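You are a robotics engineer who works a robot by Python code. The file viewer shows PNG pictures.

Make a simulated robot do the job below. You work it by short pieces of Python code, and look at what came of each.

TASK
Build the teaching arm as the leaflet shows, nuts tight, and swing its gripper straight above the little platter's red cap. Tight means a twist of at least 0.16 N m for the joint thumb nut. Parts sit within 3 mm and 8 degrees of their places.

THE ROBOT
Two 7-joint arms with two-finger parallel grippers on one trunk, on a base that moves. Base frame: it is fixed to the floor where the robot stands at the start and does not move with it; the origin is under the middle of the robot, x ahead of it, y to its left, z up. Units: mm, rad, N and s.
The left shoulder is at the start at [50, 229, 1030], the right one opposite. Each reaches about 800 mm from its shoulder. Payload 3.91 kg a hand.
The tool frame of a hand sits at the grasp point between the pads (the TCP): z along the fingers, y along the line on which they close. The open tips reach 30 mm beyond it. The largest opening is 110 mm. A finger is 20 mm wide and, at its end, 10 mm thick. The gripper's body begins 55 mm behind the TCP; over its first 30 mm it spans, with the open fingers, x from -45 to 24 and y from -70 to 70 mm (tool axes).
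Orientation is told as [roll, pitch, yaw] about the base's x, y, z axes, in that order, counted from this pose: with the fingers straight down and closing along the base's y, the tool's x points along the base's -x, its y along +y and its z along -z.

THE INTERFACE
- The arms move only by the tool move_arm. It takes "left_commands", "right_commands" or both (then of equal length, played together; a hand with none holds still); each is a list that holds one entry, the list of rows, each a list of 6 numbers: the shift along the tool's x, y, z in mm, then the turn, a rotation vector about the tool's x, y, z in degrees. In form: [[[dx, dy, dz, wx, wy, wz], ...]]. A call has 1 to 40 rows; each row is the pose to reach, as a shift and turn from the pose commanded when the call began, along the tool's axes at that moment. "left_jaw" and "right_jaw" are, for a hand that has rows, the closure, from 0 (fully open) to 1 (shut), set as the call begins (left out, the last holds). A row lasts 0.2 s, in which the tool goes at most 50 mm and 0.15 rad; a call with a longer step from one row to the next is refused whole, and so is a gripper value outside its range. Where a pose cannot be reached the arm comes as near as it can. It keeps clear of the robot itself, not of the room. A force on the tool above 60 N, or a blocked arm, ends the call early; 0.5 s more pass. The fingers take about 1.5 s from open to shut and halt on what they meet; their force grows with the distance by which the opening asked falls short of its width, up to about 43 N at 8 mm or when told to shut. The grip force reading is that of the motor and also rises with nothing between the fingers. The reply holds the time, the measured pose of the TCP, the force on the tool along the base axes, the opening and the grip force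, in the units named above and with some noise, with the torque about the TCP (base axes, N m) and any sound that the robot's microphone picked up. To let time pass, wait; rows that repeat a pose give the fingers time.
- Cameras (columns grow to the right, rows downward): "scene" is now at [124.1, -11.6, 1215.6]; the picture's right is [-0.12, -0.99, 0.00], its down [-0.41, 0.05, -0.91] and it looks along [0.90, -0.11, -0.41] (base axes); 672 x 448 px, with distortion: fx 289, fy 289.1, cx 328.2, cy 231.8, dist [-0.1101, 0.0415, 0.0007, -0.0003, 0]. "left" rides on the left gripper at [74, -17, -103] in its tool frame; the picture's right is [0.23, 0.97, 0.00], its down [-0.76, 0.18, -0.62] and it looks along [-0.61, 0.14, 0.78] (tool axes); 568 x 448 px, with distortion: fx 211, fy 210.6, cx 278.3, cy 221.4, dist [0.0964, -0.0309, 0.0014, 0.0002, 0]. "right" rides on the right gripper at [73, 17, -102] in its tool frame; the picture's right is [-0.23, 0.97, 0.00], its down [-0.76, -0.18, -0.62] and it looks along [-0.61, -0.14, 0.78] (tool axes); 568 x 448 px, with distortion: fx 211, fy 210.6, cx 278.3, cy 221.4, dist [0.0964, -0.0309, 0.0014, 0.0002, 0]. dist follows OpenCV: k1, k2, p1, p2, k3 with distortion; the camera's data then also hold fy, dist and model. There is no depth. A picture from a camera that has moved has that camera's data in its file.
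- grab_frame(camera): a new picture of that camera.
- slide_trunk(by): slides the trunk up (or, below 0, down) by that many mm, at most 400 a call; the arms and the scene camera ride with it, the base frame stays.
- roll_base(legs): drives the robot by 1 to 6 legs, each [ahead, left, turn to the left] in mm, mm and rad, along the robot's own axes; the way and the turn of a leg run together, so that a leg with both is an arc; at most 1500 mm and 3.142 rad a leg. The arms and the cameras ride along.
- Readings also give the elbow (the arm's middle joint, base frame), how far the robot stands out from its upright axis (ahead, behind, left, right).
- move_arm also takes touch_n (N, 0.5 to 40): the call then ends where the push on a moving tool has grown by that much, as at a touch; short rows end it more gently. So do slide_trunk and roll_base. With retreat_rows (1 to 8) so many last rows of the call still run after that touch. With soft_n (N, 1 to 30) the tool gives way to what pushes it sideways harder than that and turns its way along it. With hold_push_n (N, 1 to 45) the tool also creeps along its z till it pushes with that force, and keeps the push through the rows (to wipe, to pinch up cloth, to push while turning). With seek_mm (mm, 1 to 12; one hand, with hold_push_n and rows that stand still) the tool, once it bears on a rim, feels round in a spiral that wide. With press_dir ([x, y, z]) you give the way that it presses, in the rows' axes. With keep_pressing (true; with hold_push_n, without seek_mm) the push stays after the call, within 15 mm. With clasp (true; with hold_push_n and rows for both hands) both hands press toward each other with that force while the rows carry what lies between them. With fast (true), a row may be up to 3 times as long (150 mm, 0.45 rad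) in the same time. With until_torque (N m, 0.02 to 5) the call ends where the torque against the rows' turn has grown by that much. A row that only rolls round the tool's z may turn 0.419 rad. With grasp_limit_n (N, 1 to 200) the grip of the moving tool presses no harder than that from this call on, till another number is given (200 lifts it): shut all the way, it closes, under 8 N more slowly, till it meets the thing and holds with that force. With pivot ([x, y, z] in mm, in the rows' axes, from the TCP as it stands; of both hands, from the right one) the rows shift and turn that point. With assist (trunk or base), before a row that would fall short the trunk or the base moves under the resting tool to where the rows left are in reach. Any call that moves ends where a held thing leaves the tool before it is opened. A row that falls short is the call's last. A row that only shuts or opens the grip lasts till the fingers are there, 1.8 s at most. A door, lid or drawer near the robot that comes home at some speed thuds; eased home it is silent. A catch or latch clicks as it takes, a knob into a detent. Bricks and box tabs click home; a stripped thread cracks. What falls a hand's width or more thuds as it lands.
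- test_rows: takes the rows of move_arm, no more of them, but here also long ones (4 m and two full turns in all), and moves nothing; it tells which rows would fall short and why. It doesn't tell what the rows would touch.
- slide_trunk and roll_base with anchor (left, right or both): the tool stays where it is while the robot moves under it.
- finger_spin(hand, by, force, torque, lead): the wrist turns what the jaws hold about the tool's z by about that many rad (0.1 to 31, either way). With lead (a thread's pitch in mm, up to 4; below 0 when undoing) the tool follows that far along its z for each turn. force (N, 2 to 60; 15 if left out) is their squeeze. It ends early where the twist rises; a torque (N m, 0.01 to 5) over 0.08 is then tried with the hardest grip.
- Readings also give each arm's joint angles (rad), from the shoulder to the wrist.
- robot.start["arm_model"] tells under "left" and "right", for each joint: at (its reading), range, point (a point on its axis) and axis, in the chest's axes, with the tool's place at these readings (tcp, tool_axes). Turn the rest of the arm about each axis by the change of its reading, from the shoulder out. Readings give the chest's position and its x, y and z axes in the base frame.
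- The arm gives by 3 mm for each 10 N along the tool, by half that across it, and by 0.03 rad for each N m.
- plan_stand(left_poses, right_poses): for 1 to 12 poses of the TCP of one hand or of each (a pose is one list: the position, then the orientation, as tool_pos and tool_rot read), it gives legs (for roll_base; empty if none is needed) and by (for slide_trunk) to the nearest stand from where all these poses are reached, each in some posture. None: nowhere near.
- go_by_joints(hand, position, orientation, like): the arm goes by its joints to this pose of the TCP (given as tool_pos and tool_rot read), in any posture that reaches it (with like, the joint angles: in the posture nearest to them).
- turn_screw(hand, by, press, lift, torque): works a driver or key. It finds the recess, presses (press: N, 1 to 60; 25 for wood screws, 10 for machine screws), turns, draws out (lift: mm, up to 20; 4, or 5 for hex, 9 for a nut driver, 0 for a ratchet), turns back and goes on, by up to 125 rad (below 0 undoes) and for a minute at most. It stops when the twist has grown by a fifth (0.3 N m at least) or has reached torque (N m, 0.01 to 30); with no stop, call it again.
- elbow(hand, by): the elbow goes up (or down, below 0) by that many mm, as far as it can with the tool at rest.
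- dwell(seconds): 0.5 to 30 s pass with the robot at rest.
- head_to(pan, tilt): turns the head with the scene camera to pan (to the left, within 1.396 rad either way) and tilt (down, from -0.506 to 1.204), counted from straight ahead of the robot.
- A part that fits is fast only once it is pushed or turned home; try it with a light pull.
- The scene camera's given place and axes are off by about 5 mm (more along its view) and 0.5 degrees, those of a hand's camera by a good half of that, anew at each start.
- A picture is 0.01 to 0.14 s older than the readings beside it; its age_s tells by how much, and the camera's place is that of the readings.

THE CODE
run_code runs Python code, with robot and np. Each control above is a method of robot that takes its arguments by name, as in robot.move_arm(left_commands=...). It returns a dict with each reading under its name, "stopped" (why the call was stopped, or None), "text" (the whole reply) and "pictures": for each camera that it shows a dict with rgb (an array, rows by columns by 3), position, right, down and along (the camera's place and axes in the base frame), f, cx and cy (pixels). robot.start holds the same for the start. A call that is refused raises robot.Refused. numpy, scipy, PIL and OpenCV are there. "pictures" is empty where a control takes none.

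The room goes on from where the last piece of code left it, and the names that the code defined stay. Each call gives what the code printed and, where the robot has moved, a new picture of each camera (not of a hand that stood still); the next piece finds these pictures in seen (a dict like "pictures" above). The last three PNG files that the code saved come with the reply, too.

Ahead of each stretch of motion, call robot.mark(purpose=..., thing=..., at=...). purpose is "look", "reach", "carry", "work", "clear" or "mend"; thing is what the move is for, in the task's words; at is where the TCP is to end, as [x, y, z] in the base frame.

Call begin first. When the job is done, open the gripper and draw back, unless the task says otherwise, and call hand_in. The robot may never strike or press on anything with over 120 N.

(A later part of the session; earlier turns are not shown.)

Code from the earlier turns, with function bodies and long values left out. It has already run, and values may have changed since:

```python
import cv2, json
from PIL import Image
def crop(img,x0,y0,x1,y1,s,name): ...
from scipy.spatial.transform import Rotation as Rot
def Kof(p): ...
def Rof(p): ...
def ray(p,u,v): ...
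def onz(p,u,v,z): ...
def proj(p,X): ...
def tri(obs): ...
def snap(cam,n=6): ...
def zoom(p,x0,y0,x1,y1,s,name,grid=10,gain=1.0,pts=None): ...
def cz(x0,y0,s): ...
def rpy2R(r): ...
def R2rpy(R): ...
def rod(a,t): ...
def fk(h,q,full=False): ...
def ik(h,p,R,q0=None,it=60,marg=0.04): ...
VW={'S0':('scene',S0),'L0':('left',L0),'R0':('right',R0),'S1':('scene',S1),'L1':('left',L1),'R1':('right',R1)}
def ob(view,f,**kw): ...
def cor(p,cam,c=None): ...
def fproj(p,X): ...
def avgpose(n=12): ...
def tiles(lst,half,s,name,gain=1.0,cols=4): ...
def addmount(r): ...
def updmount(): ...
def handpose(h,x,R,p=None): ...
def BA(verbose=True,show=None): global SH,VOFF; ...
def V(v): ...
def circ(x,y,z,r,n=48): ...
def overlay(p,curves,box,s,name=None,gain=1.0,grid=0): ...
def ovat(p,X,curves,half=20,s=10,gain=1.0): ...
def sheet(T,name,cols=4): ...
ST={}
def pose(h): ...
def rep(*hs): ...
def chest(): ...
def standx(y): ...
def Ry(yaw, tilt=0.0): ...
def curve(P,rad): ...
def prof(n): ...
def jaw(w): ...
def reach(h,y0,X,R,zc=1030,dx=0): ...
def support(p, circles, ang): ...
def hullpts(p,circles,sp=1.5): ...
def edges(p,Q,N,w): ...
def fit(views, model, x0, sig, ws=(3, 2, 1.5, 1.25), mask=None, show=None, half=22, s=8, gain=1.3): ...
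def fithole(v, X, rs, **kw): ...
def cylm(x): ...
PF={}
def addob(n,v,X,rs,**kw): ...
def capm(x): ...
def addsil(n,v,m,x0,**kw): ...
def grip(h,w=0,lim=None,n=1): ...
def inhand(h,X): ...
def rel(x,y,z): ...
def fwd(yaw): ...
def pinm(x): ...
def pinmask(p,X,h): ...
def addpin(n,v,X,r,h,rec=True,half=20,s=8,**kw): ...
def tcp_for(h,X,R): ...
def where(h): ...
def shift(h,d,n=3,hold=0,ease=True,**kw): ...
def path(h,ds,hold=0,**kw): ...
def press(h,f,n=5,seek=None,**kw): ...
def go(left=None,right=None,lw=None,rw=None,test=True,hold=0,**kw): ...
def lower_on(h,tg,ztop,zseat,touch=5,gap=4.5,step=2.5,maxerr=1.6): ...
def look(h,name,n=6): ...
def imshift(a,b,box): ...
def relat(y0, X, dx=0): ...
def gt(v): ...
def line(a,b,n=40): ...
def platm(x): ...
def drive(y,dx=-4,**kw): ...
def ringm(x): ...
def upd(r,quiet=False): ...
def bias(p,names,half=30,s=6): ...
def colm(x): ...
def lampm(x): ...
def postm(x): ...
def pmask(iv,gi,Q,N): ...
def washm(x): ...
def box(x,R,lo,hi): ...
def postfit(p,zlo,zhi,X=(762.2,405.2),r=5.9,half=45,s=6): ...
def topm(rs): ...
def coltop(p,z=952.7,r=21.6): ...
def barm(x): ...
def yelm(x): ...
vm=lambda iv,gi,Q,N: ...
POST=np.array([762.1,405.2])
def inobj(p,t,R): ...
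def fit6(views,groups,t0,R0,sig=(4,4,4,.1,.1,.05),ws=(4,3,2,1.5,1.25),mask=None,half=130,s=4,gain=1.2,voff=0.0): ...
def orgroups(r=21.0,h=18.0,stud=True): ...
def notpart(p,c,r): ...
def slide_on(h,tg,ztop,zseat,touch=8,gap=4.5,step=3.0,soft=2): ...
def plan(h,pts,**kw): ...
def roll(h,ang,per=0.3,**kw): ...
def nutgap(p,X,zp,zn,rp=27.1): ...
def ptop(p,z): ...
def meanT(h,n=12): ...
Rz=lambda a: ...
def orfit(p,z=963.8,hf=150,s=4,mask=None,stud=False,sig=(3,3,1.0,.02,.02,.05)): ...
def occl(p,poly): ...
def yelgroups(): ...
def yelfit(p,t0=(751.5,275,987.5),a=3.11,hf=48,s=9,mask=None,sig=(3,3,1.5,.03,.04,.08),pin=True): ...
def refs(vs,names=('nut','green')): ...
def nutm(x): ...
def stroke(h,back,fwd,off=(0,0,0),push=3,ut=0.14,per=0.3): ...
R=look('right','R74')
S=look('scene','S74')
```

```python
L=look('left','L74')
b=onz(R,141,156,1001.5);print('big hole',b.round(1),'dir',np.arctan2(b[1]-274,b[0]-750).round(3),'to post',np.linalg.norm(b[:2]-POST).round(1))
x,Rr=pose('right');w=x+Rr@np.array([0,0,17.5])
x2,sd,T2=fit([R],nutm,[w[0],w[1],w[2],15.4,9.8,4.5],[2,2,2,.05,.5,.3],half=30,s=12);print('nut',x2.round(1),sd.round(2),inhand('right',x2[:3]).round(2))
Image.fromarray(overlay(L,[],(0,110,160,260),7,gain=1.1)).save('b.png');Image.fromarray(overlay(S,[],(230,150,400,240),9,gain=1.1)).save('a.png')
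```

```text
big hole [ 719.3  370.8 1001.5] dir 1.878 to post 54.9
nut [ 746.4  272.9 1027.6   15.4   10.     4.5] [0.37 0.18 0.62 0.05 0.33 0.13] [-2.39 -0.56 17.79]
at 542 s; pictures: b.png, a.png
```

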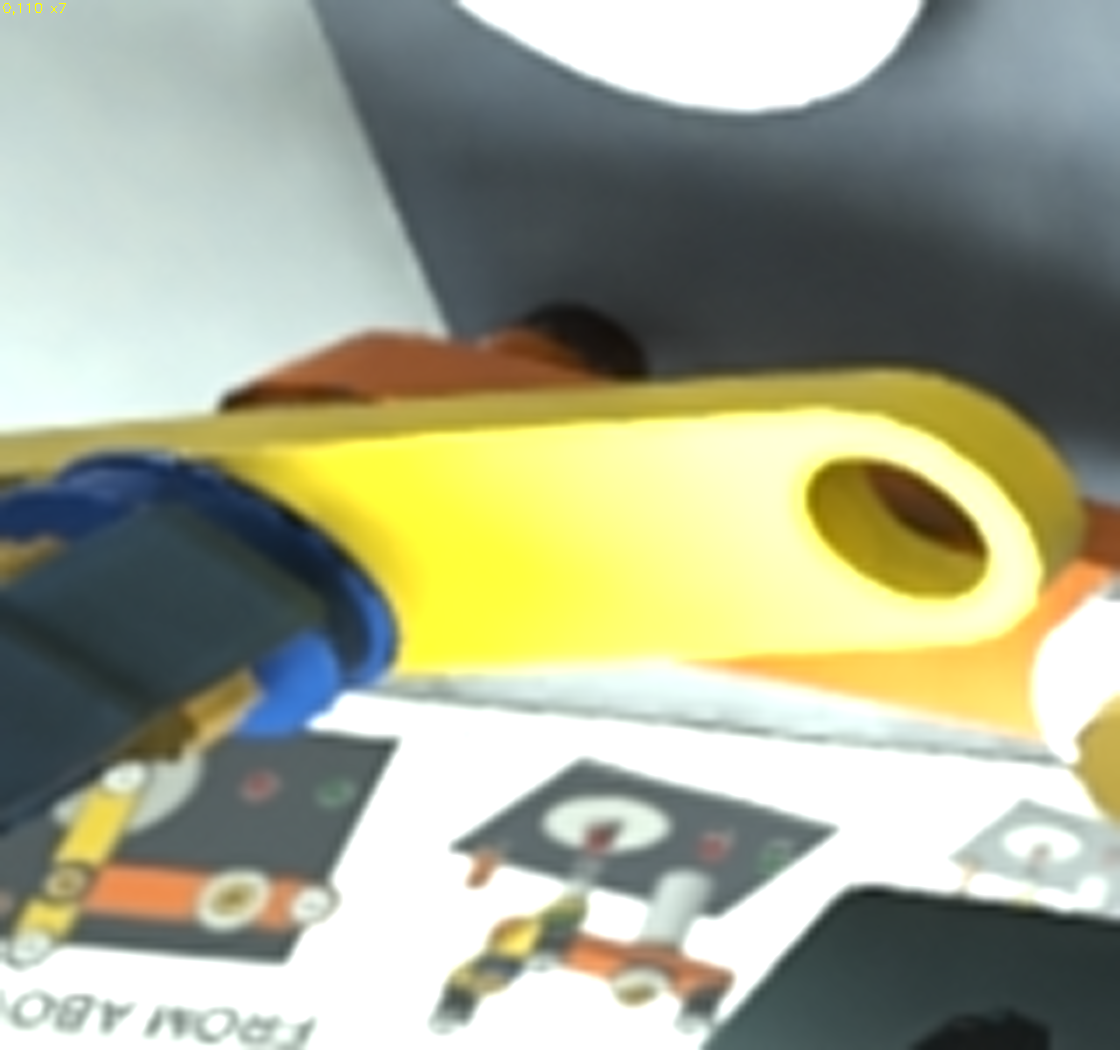

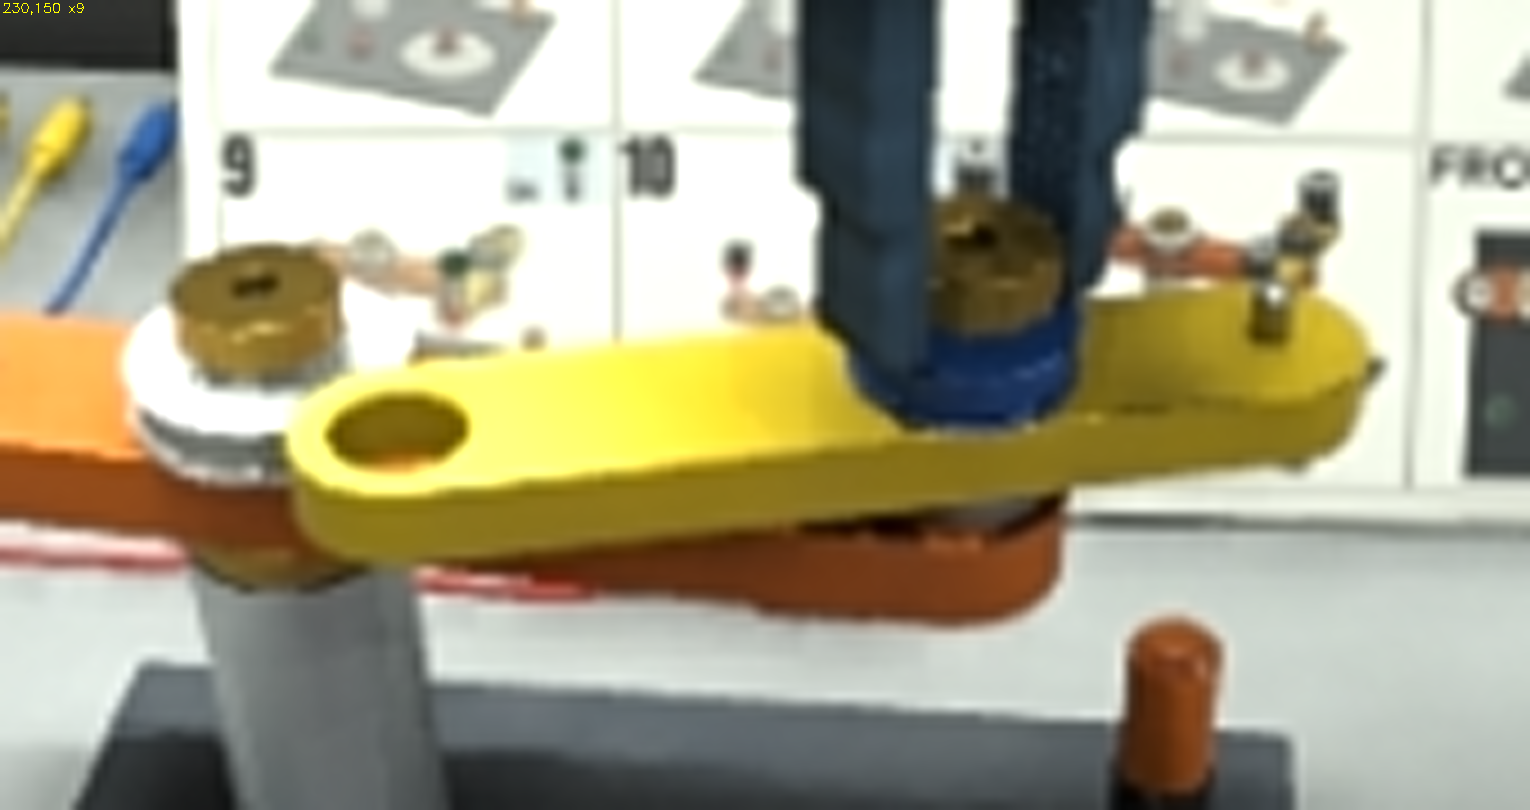

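```python
robot.mark(purpose='work',thing='second thumb nut',at=[747,273,1048.5])
grip('right',37)
upd(robot.move_arm(right_commands=[[[-0.9,-0.2,-1.8,0,0,0],[-1.6,-0.3,-3.2,0,0,0]]]));rep('right')
grip('right',0,25)
y0=ST['right_tool_rot'][2]
rows=[[0,0,0,0,0,0]]*2+[[0,0,0,0,0,float(np.degrees(0.025*(i+1)))] for i in range(36)]
r=upd(robot.move_arm(right_commands=[rows],until_torque=0.22));rep('right');print('turned',y0-ST['right_tool_rot'][2])
```

```text
R [748.4, 273.5, 1045.6] [-0.018, 0.022, -2.441] F [0.1, 0.8, 1.1] T [0.01, -0.02, 0.05] w 37.5 g 0.0 q [1.82, 0.08, -1.51, 1.15, -1.37, 1.71, 0.36] t 542.9
R [748.1, 274.4, 1048.2] [-0.016, 0.023, -2.44] F [0.0, 0.7, 1.0] T [0.02, 0.0, 0.02] w 37.5 g 0.0 q [1.82, 0.08, -1.51, 1.16, -1.36, 1.72, 0.36] t 543.5
R [748.3, 274.0, 1048.3] [-0.016, 0.023, -2.442] F [-0.6, -1.0, -0.5] T [0.01, -0.01, 0.0] w 30.5 g 24.9 q [1.82, 0.08, -1.51, 1.16, -1.36, 1.72, 0.36] t 544.3
R [747.6, 273.6, 1047.1] [-0.027, -0.002, 2.949] F [-1.2, 2.8, -0.5] T [0.03, 0.04, 0.21] w 30.5 g 24.6 q [1.85, 0.09, -1.55, 1.16, -1.32, 1.69, 1.25] t 554.6
turned -5.391
at 555 s; pictures: scene, right
```

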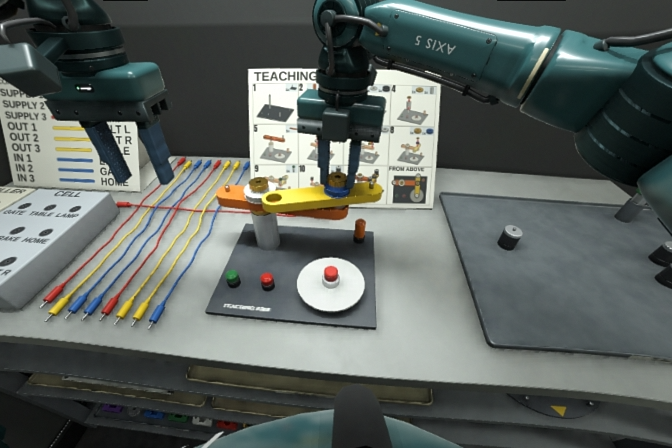

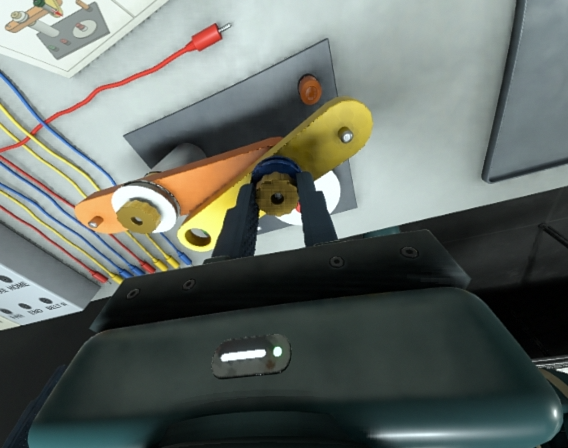

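```python
y0=ST['right_tool_rot'][2]
rows=[[0,0,0,0,0,float(np.degrees(0.025*(i+1)))] for i in range(16)]
r=upd(robot.move_arm(right_commands=[rows],until_torque=0.12));rep('right');print('turned',y0-ST['right_tool_rot'][2])
```

```text
!! stopped in row 12 (right hand): the torque grew by the amount asked; the commanded pose is now the measured one []
R [748.0, 273.6, 1047.2] [-0.024, -0.007, 2.7] F [0.8, -1.1, -0.4] T [-0.03, 0.0, -0.08] w 30.6 g 24.4 q [1.86, 0.08, -1.57, 1.15, -1.31, 1.69, 1.49] t 558.0
turned 0.24899999999999967
at 558 s; pictures: scene, right
```

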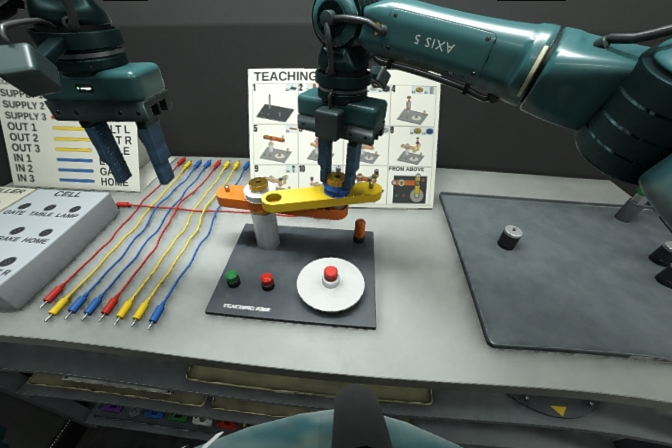

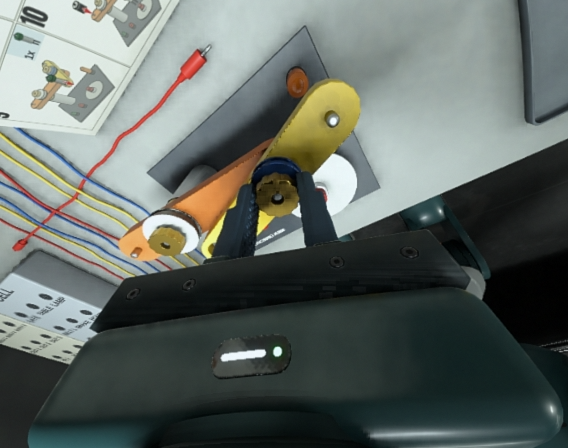

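```python
R=look('right','R75');S=look('scene','S75')
t,Ro,T=yelfit(S,t0=(749,274,987.5),a=1.88,hf=75,s=7,mask=lambda iv,gi,Q,N:~((Q[:,0]>318)&(Q[:,0]<358)&(Q[:,1]<197)));Image.fromarray(T).save('a.png')
t2,Ro2,T=yelfit(R,t0=(748,274,987.5),a=1.88,hf=110,s=5,mask=lambda iv,gi,Q,N:(Q[:,1]<160),sig=(2,2,.5,.015,.015,.08));Image.fromarray(T).save('b.png')
t3,Ro3,T=orfit(S,hf=80,s=5,mask=lambda iv,gi,Q,N:(Q[:,0]<255)|(Q[:,1]>213))
```

```text
yellow [749.3 276.  986.8] dir 1.818 axis [-0.009 -0.027  1.   ] big [ 724.6  372.8 1003.2] pin [763.6 218.6 999.4] tip [ 748.9  275.  1023.8] [0.34 1.28 0.85 0.02 0.02 0.02]
yellow [744.3 276.3 987.3] dir 1.87 axis [ 0.009 -0.023  1.   ] big [ 714.9  371.6 1003.7] pin [761.8 219.7 999.8] tip [ 744.6  275.4 1024.2] [0.14 0.18 0.47 0.01 0.01 0.  ]
post [761.7 404.6 963.7] dir -1.686 axis [-0.015 -0.021  1.   ] stud base [746.6 276.4 978.8] shoulder [ 746.1  275.7 1011.8] tip [ 745.9  275.5 1023.8] [0.61 1.1  0.8  0.02 0.01 0.02]
at 558 s; pictures: a.png, b.png
```

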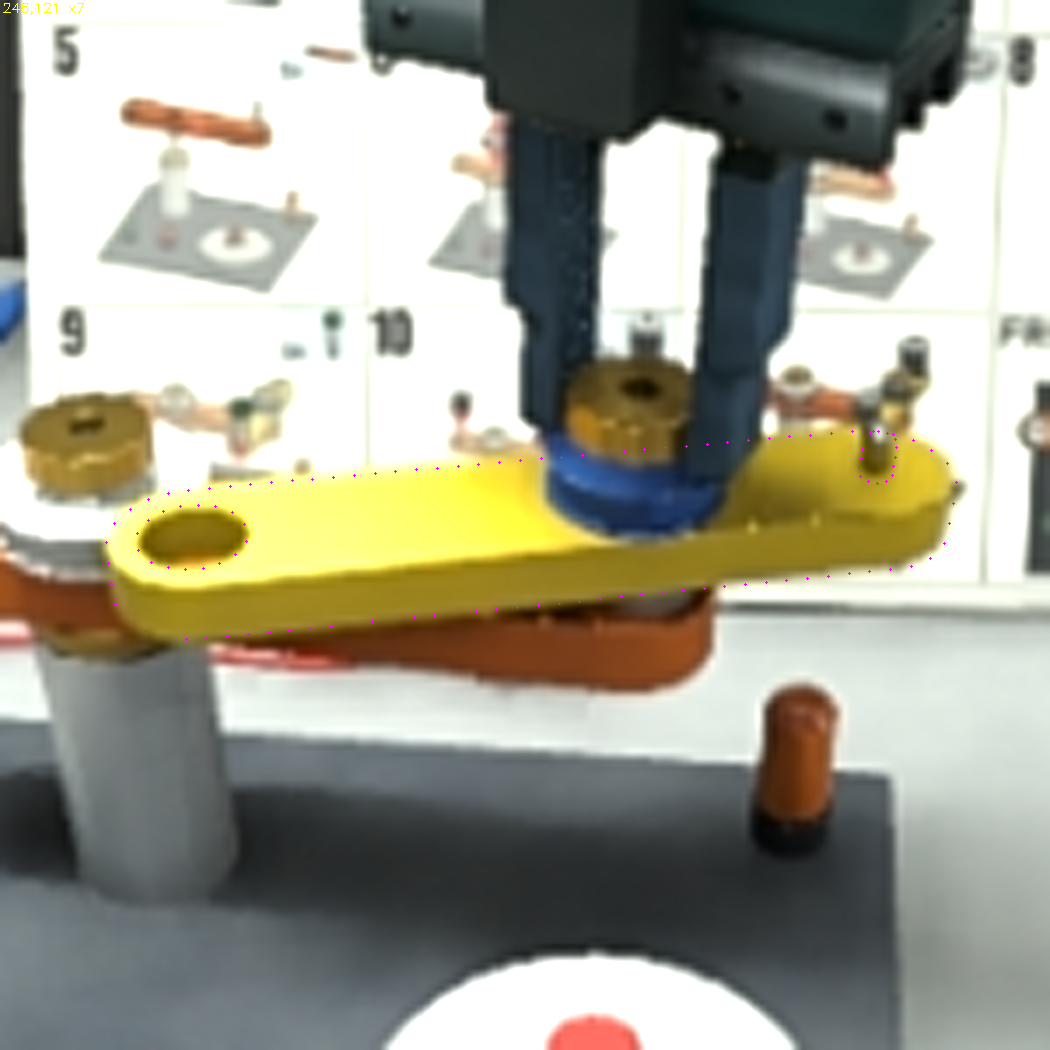

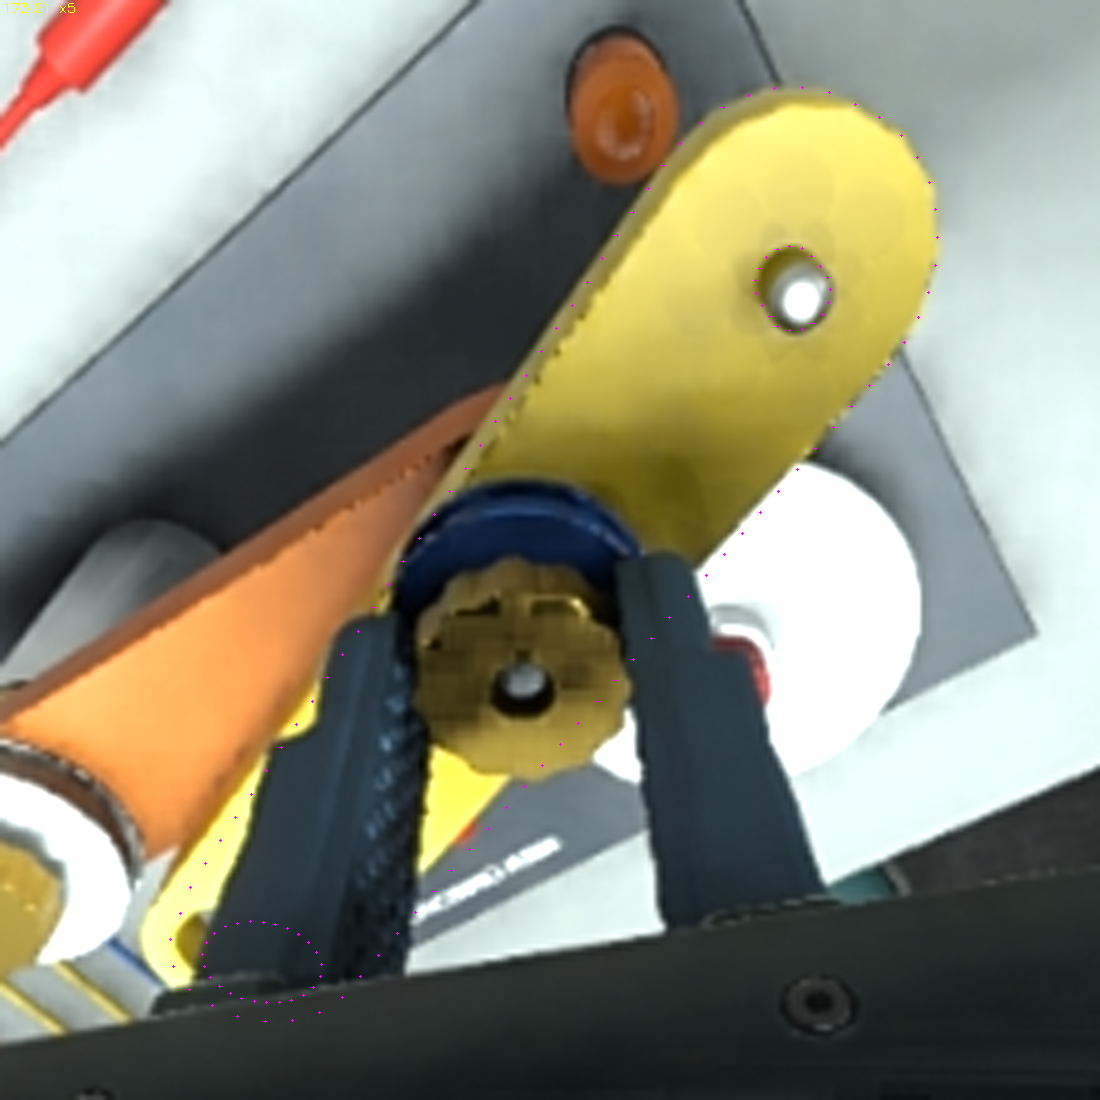

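```python
robot.mark(purpose='clear',thing='second thumb nut',at=[748,273.6,1068])
grip('right',54);xr,_=pose('right')
a=1.845;G=np.array([746,275.5,0])-42*np.array([np.cos(a),np.sin(a),0]);RT=Rot.from_euler('x',0.02).as_matrix()
robot.mark(purpose='reach',thing='yellow link',at=[float(G[0]),float(G[1]),1020])
go(right=dict(pts=[[xr[0],xr[1],1070],[G[0],G[1],1070],[G[0],G[1],1050]],R=RT@Ry(a-np.pi),rad=16,step=20,turn=(0.12,1.0)))
R=look('right','R76')
t2,Ro2,T=yelfit(R,t0=(746,275.5,987.5),a=1.845,hf=130,s=4,mask=lambda iv,gi,Q,N:(Q[:,1]<165)&(Q[:,1]>3)|(gi==2),sig=(2,2,.5,.015,.015,.08));Image.fromarray(T).save('b.png')
```

```text
R [748.0, 273.5, 1047.2] [-0.022, -0.008, 2.707] F [0.4, 0.5, 1.0] T [0.05, -0.01, -0.02] w 54.4 g 0.0 q [1.86, 0.08, -1.57, 1.15, -1.31, 1.69, 1.48] t 558.8
R [755.8, 234.0, 1051.7] [0.004, 0.017, -1.298] F [0.2, 0.5, 0.1] T [-0.01, 0.0, 0.01] w 54.4 g 0.0 q [1.78, 0.17, -1.44, 1.19, -1.43, 1.78, -0.83] t 563.3
yellow [745.9 273.6 987.7] dir 1.828 axis [-0.001 -0.009  1.   ] big [ 720.4  370.3 1002.6] pin [ 760.9  216.5 1001.2] tip [ 745.9  273.2 1024.7] [0.43 0.22 0.48 0.01 0.01 0.  ]
at 563 s; pictures: scene, right, b.png
```

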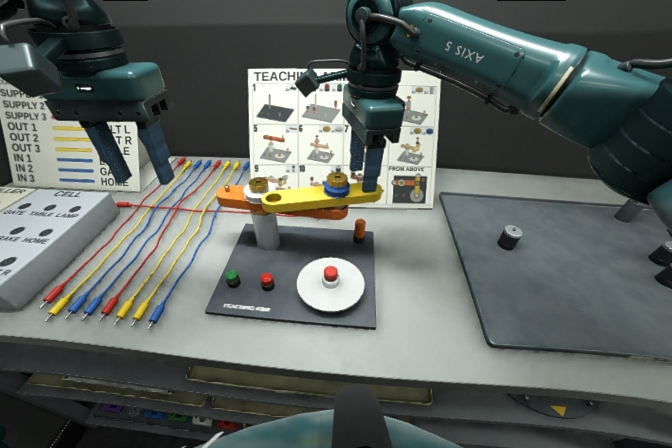

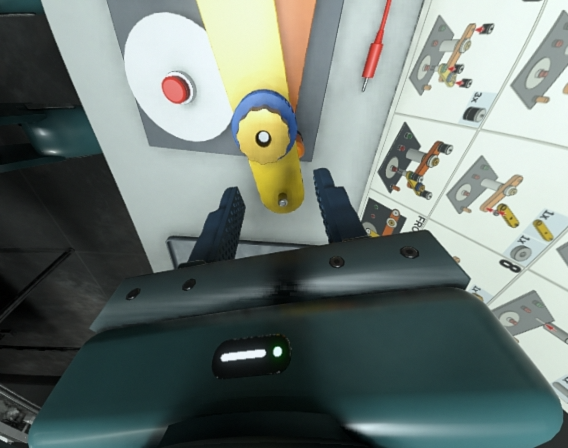

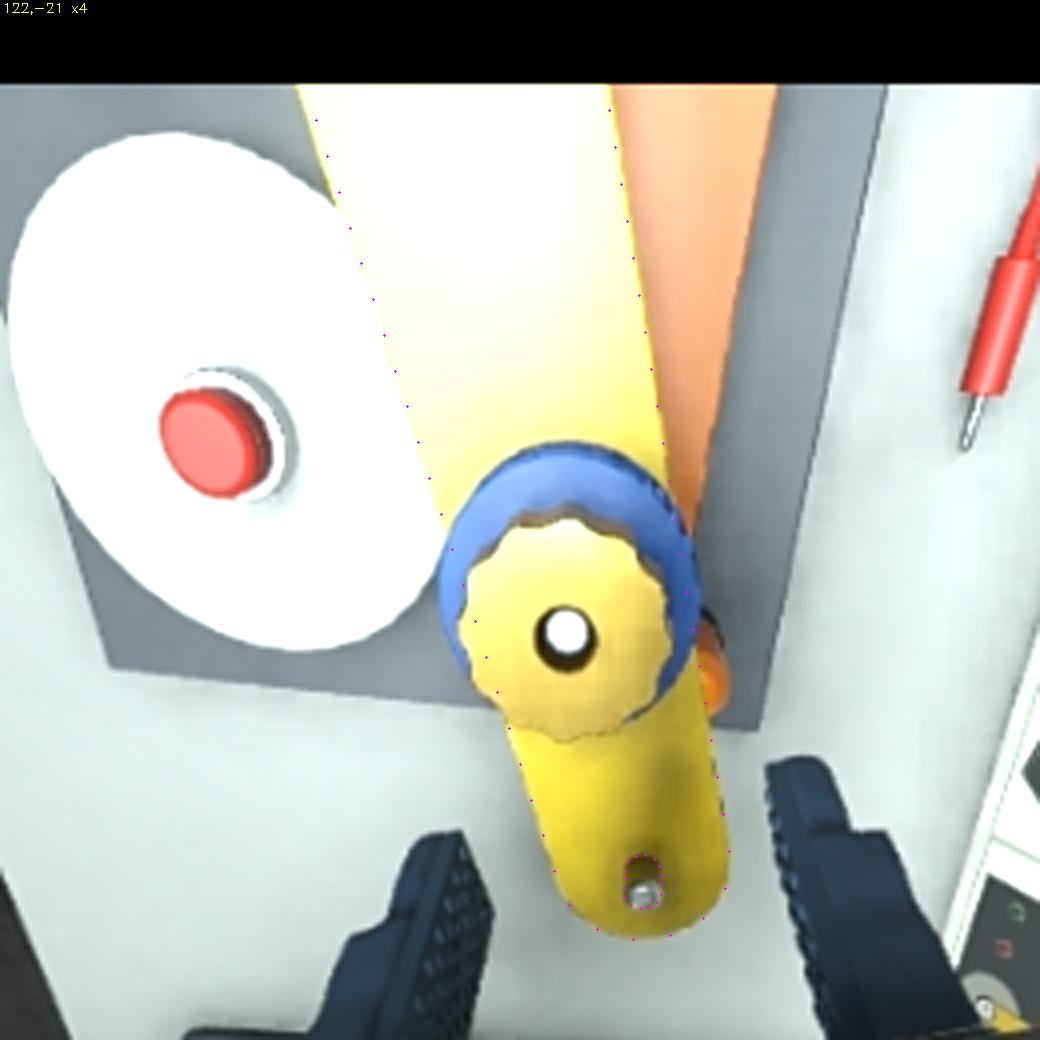

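```python
a=1.828;G=np.array([745.9,273.6,0])-41*np.array([np.cos(a),np.sin(a),0]);RT=Rot.from_euler('x',0.014).as_matrix()
go(right=dict(pts=[[G[0],G[1],1036],[G[0],G[1],1020.5]],R=RT@Ry(a-np.pi),rad=10,step=9),rw=48)
grip('right',0,12)
R=look('right','R77');S=look('scene','S77')
def flute(p,c,z,r=15.3):
    x,sd,T=fit([p],topm(0),[c[0],c[1],z,r,4.5],[3,3,.3,.2,.5],half=48,s=8)
    th=np.linspace(0,2*np.pi,360,endpoint=False);img=p['rgb'].astype(np.float32);ch=img[...,0]-img[...,2];prof_=[]
    for rr in (r-.5,r,r+.4):
        Q=fproj(p,np.c_[x[0]+rr*np.cos(th),x[1]+rr*np.sin(th),np.full(360,x[2])]).astype(np.float32);prof_.append(cv2.remap(ch,Q[:,0][None],Q[:,1][None],cv2.INTER_CUBIC)[0])
    pr=np.mean(prof_,0);F=np.array([np.sum(pr*np.exp(-1j*k*th)) for k in range(9,16)]);k=9+int(np.argmax(abs(F)))
    print('nut',x.round(1),'flutes',k,'phase deg',np.degrees(-np.angle(F[k-9])/k).round(1),(abs(F)/abs(F).max()).round(2));return x,T[0]
xn,T=flute(R,(745.9,273.2),1027.6);Image.fromarray(T).save('a.png')
t2,Ro2,T=yelfit(R,t0=(746,274,987.5),a=1.83,hf=130,s=4,mask=lambda iv,gi,Q,N:(Q[:,1]<165)&(Q[:,1]>3)|(gi==2),sig=(2,2,.5,.015,.015,.08));Image.fromarray(T).save('b.png')
```

```text
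R [757.9, 235.2, 1018.3] [0.003, 0.015, -1.315] F [0.1, -0.5, -0.1] T [-0.01, -0.03, 0.01] w 48.3 g 0.0 q [1.73, 0.18, -1.47, 1.24, -1.46, 1.73, -0.8] t 564.8
R [758.0, 235.1, 1018.1] [0.003, 0.015, -1.315] F [-1.0, 0.3, -0.2] T [0.0, -0.01, 0.01] w 37.6 g 12.9 q [1.73, 0.18, -1.47, 1.24, -1.46, 1.73, -0.8] t 566.0
nut [ 747.4  273.3 1027.6   15.3    4.6] flutes 12 phase deg -3.1 [0.24 0.82 0.37 1.   0.51 0.45 0.14]
yellow [746.5 275.3 987.5] dir 1.84 axis [ 0.001 -0.     1.   ] big [ 719.9  371.9 1001.5] pin [ 762.2  218.5 1001.5] tip [ 746.5  275.3 1024.5] [0.52 0.23 0.48 0.01 0.01 0.  ]
at 566 s; pictures: scene, right, a.png, b.png
```

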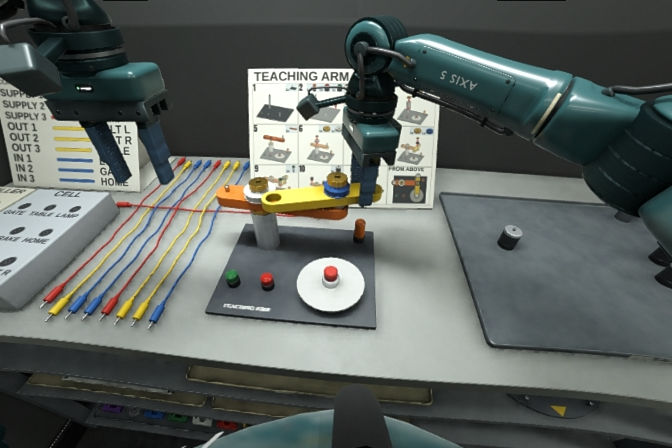

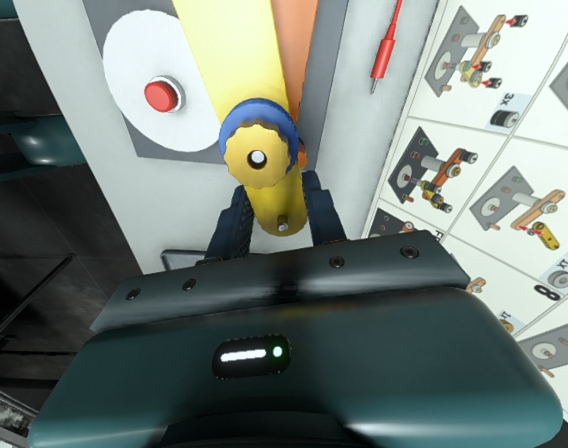

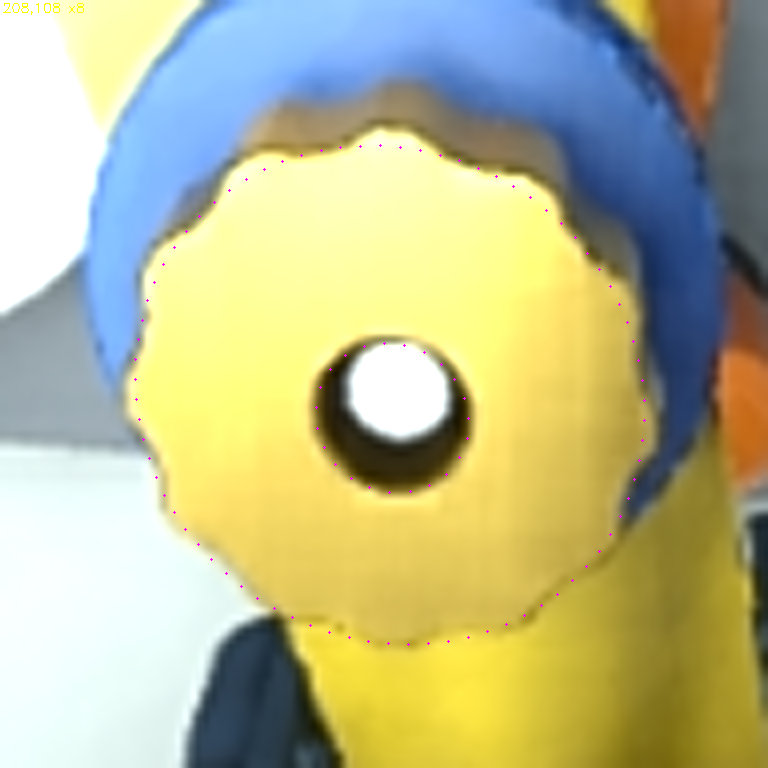

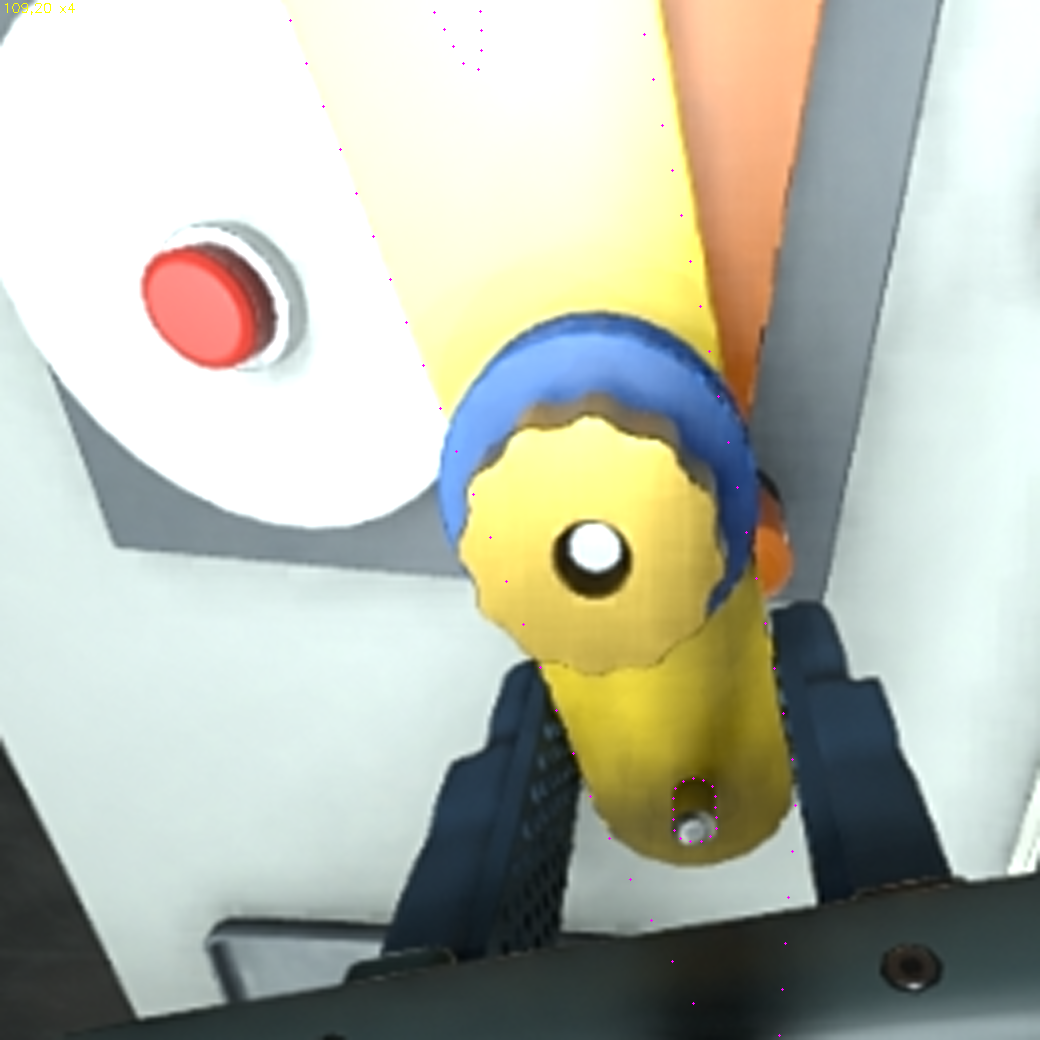

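```python
xr,Rr=pose('right');pv=inhand('right',[747.3,274.0,995]);print(pv.round(1))
ang=3.107-1.830;d=Rr.T@np.array([8.0,-0.8,0]);u=prof(15)
rows=[[*map(float,d*k),0,0,float(-np.degrees(ang*k))] for k in u]
robot.mark(purpose='work',thing='yellow link',at=[796,272,1018])
r=upd(robot.move_arm(right_commands=[rows],pivot=[float(v) for v in pv],soft_n=3));rep('right')
R=look('right','R78');S=look('scene','S78')
w=pose('right')[0]+pose('right')[1]@pv;print('stud',w.round(1))
xn,T=flute(R,w[:2],1027.6);Image.fromarray(T).save('a.png')
t,Ro,T=yelfit(S,t0=(w[0],w[1],987.5),a=3.107,hf=55,s=9,mask=lambda iv,gi,Q,N:Q[:,1]>197,pin=False);Image.fromarray(T).save('b.png')
```

```text
[40.  -0.6 23.7]
R [793.5, 272.9, 1018.9] [0.018, 0.001, -0.04] F [-1.3, 0.0, 0.5] T [0.0, 0.02, -0.03] w 37.6 g 12.8 q [1.73, -0.02, -1.46, 0.89, -1.51, 1.74, -2.22] t 569.3
stud [753.5 274.3 995.2]
nut [ 753.2  273.6 1027.7   15.4    4.5] flutes 12 phase deg -0.5 [0.14 0.48 0.17 1.   0.4  0.3  0.1 ]
yellow [752.4 274.7 986.9] dir 3.097 axis [ 0.024 -0.004  1.   ] big [ 652.7  279.2 1003.4] pin [811.6 272.  999.5] tip [ 753.3  274.6 1023.9] [1.96 0.24 1.3  0.02 0.02 0.  ]
at 569 s; pictures: scene, right, a.png, b.png
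```

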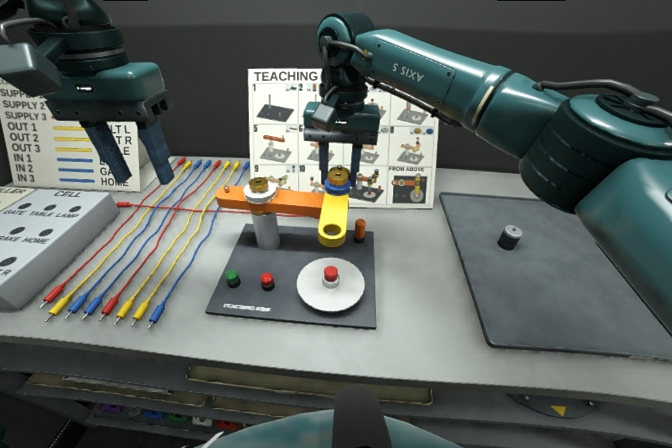

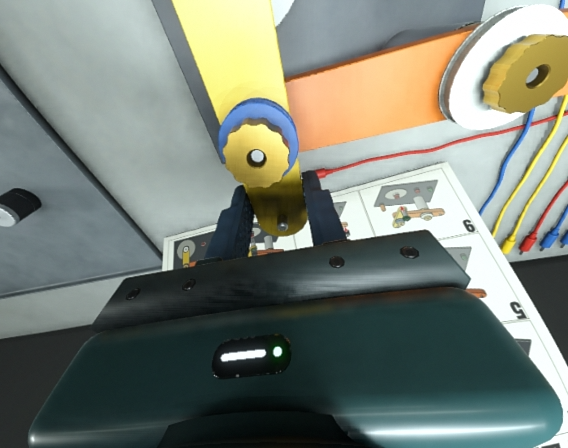

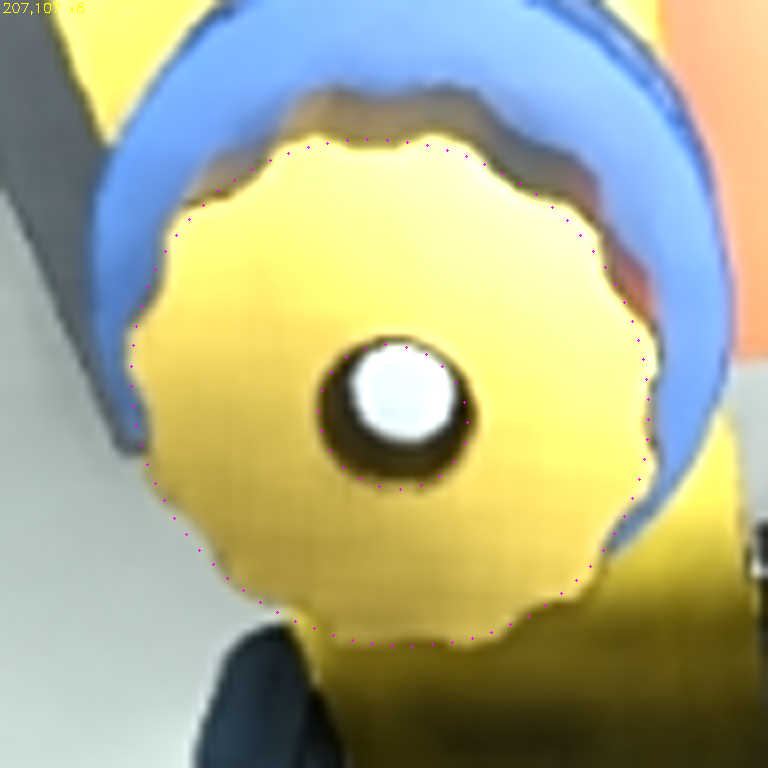

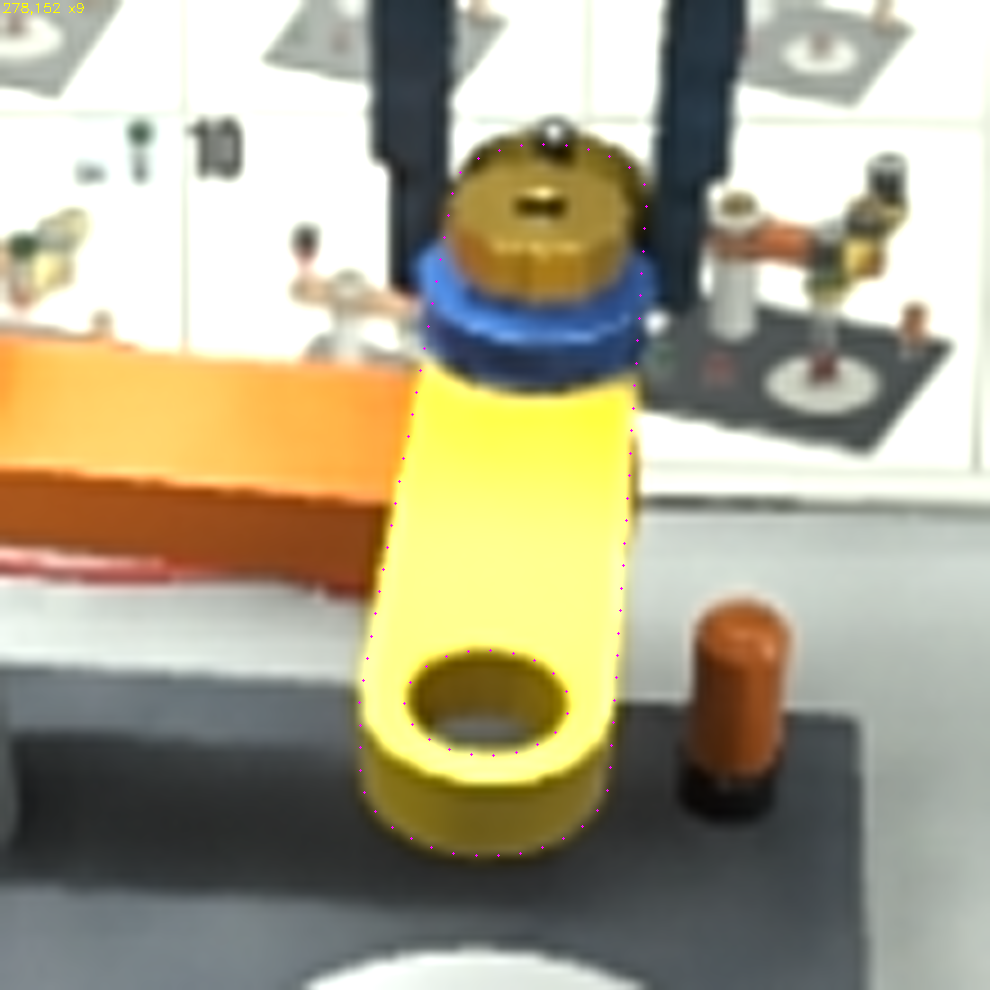

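```python
K=np.array([889.4,-410.5]);M2=np.array([697.7,-345.8]);M3=np.array([751.3,-378.9]);M1=np.array([784.7,-76.6])
for y0 in (-120,-160,-200,-240):
    o=[]
    for tl in (0,0.1,0.2,0.3):
        Rr=Ry(-0.1,tl);o.append((tl,[float(reach('right',y0,np.array([*K,z])-Rr[:,2]*23,Rr,1100,-4)[0]) for z in (941,1010,1040)]))
    print(y0,o,'\n   L m2',[float(reach('left',y0,np.array([*M2,z]),Ry(0.0),1100,-4)[0]) for z in (905,980)])
print(PF['knob']);print([k for k in VW if k[0] in 'RS'][-60:])
```

```text
-120 [(0, [16.4, 35.9, 44.2]), (0.1, [0.2, 6.9, 16.3]), (0.2, [0.1, 0.2, 0.0]), (0.3, [0.0, 0.0, 0.0])] 
   L m2 [53.1, 48.7]
-160 [(0, [13.6, 30.0, 35.8]), (0.1, [0.1, 4.0, 14.4]), (0.2, [0.1, 0.1, 0.2]), (0.3, [0.0, 0.3, 0.0])] 
   L m2 [2.1, 4.5]
-200 [(0, [19.8, 28.4, 34.2]), (0.1, [0.2, 6.6, 15.4]), (0.2, [0.1, 0.1, 0.2]), (0.3, [0.0, 0.3, 0.0])] 
   L m2 [0.2, 0.1]
-240 [(0, [24.0, 32.3, 38.1]), (0.1, [0.7, 13.6, 19.5]), (0.2, [0.1, 0.2, 0.1]), (0.3, [0.0, 0.0, 0.0])] 
   L m2 [0.0, 0.0]
[ 889.35265314 -410.68440482  934.2825571    16.61075712   14.86908422]
['R36', 'S36', 'R37', 'R38', 'R39', 'S39', 'S40', 'S43', 'S44', 'S45', 'R50', 'S50', 'R51', 'R52', 'R53', 'S53', 'R54', 'S54', 'R55', 'S55', 'R56', 'S56', 'S57', 'S58', 'R58', 'R59', 'R60', 'S60', 'R61', 'S61', 'R62', 'R63', 'S63', 'R64', 'S64', 'R65', 'R66', 'R67', 'S67', 'R68', 'S68', 'R69', 'S69', 'R70', 'S70', 'R71', 'S71', 'R72', 'S72', 'R73', 'S73', 'R74', 'S74', 'R75', 'S75', 'R76', 'R77', 'S77', 'R78', 'S78']
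at 569 s; pictures: none, as the robot has not moved
```

```python
robot.mark(purpose='clear',thing='yellow link',at=[780,60,1070])
grip('right',52,30);xr,_=pose('right');RK=Ry(-0.1,0.2);pr=relat(-160,[770,-405,1060],-4);print(pr)
go(right=dict(pts=[[xr[0],xr[1],1082],[pr[0],170,1080],pr],R=RK,rad=30,step=40,turn=(0.25,1)))
robot.mark(purpose='reach',thing='gripper part and first motor',at=[884,-410,967])
drive(-160)
hr=np.array([*K,941.5+38])-RK[:,2]*26.4-[10,0,0]
go(right=dict(pts=[hr+[-25,0,20],hr],R=RK,step=22,rad=30,delay=2),left=dict(pts=[[M1[0]-10,M1[1]+10,1020],[*M1,962]],R=Ry(0.0),step=36,rad=50),lw=50,rw=50)
R=look('right','R79');L=look('left','L79');S=look('scene','S79')
Image.fromarray(np.hstack([overlay(R,[],(220,100,340,220),7,gain=1.3),overlay(L,[],(220,110,340,230),7,gain=1.2)])).save('c.png')
```

```text
R [793.7, 272.7, 1018.9] [0.018, 0.001, -0.04] F [0.3, -0.2, 0.6] T [0.01, 0.0, -0.03] w 51.5 g 0.0 q [1.73, -0.02, -1.46, 0.89, -1.51, 1.74, -2.22] t 569.8
[ 790.55388183   27.24191291 1060.        ]
R [790.9, 25.8, 1061.0] [0.005, -0.203, -0.095] F [-0.1, 0.5, -0.1] T [0.03, -0.04, 0.02] w 51.5 g 0.1 q [1.77, 0.67, -1.42, 1.42, -1.6, 1.72, -2.34] t 572.5
base [225.4, -168.0, 1105.1] [0.9993, -0.0365, 0.0]
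L [785.6, -74.8, 960.0] [-0.001, 0.003, 0.001] F [0.8, 0.2, -1.0] T [0.02, -0.02, -0.03] w 49.7 g 0.1 q [1.72, 0.38, -1.67, 1.23, -1.42, 1.58, -2.26] t 579.3
R [873.5, -410.7, 1005.7] [-0.005, -0.2, -0.102] F [0.0, -0.3, 0.6] T [0.01, -0.02, 0.02] w 49.8 g 0.0 q [1.69, 0.38, -1.48, 0.82, -1.69, 1.57, -2.64] t 579.3
at 579 s; pictures: scene, right, left, c.png
```

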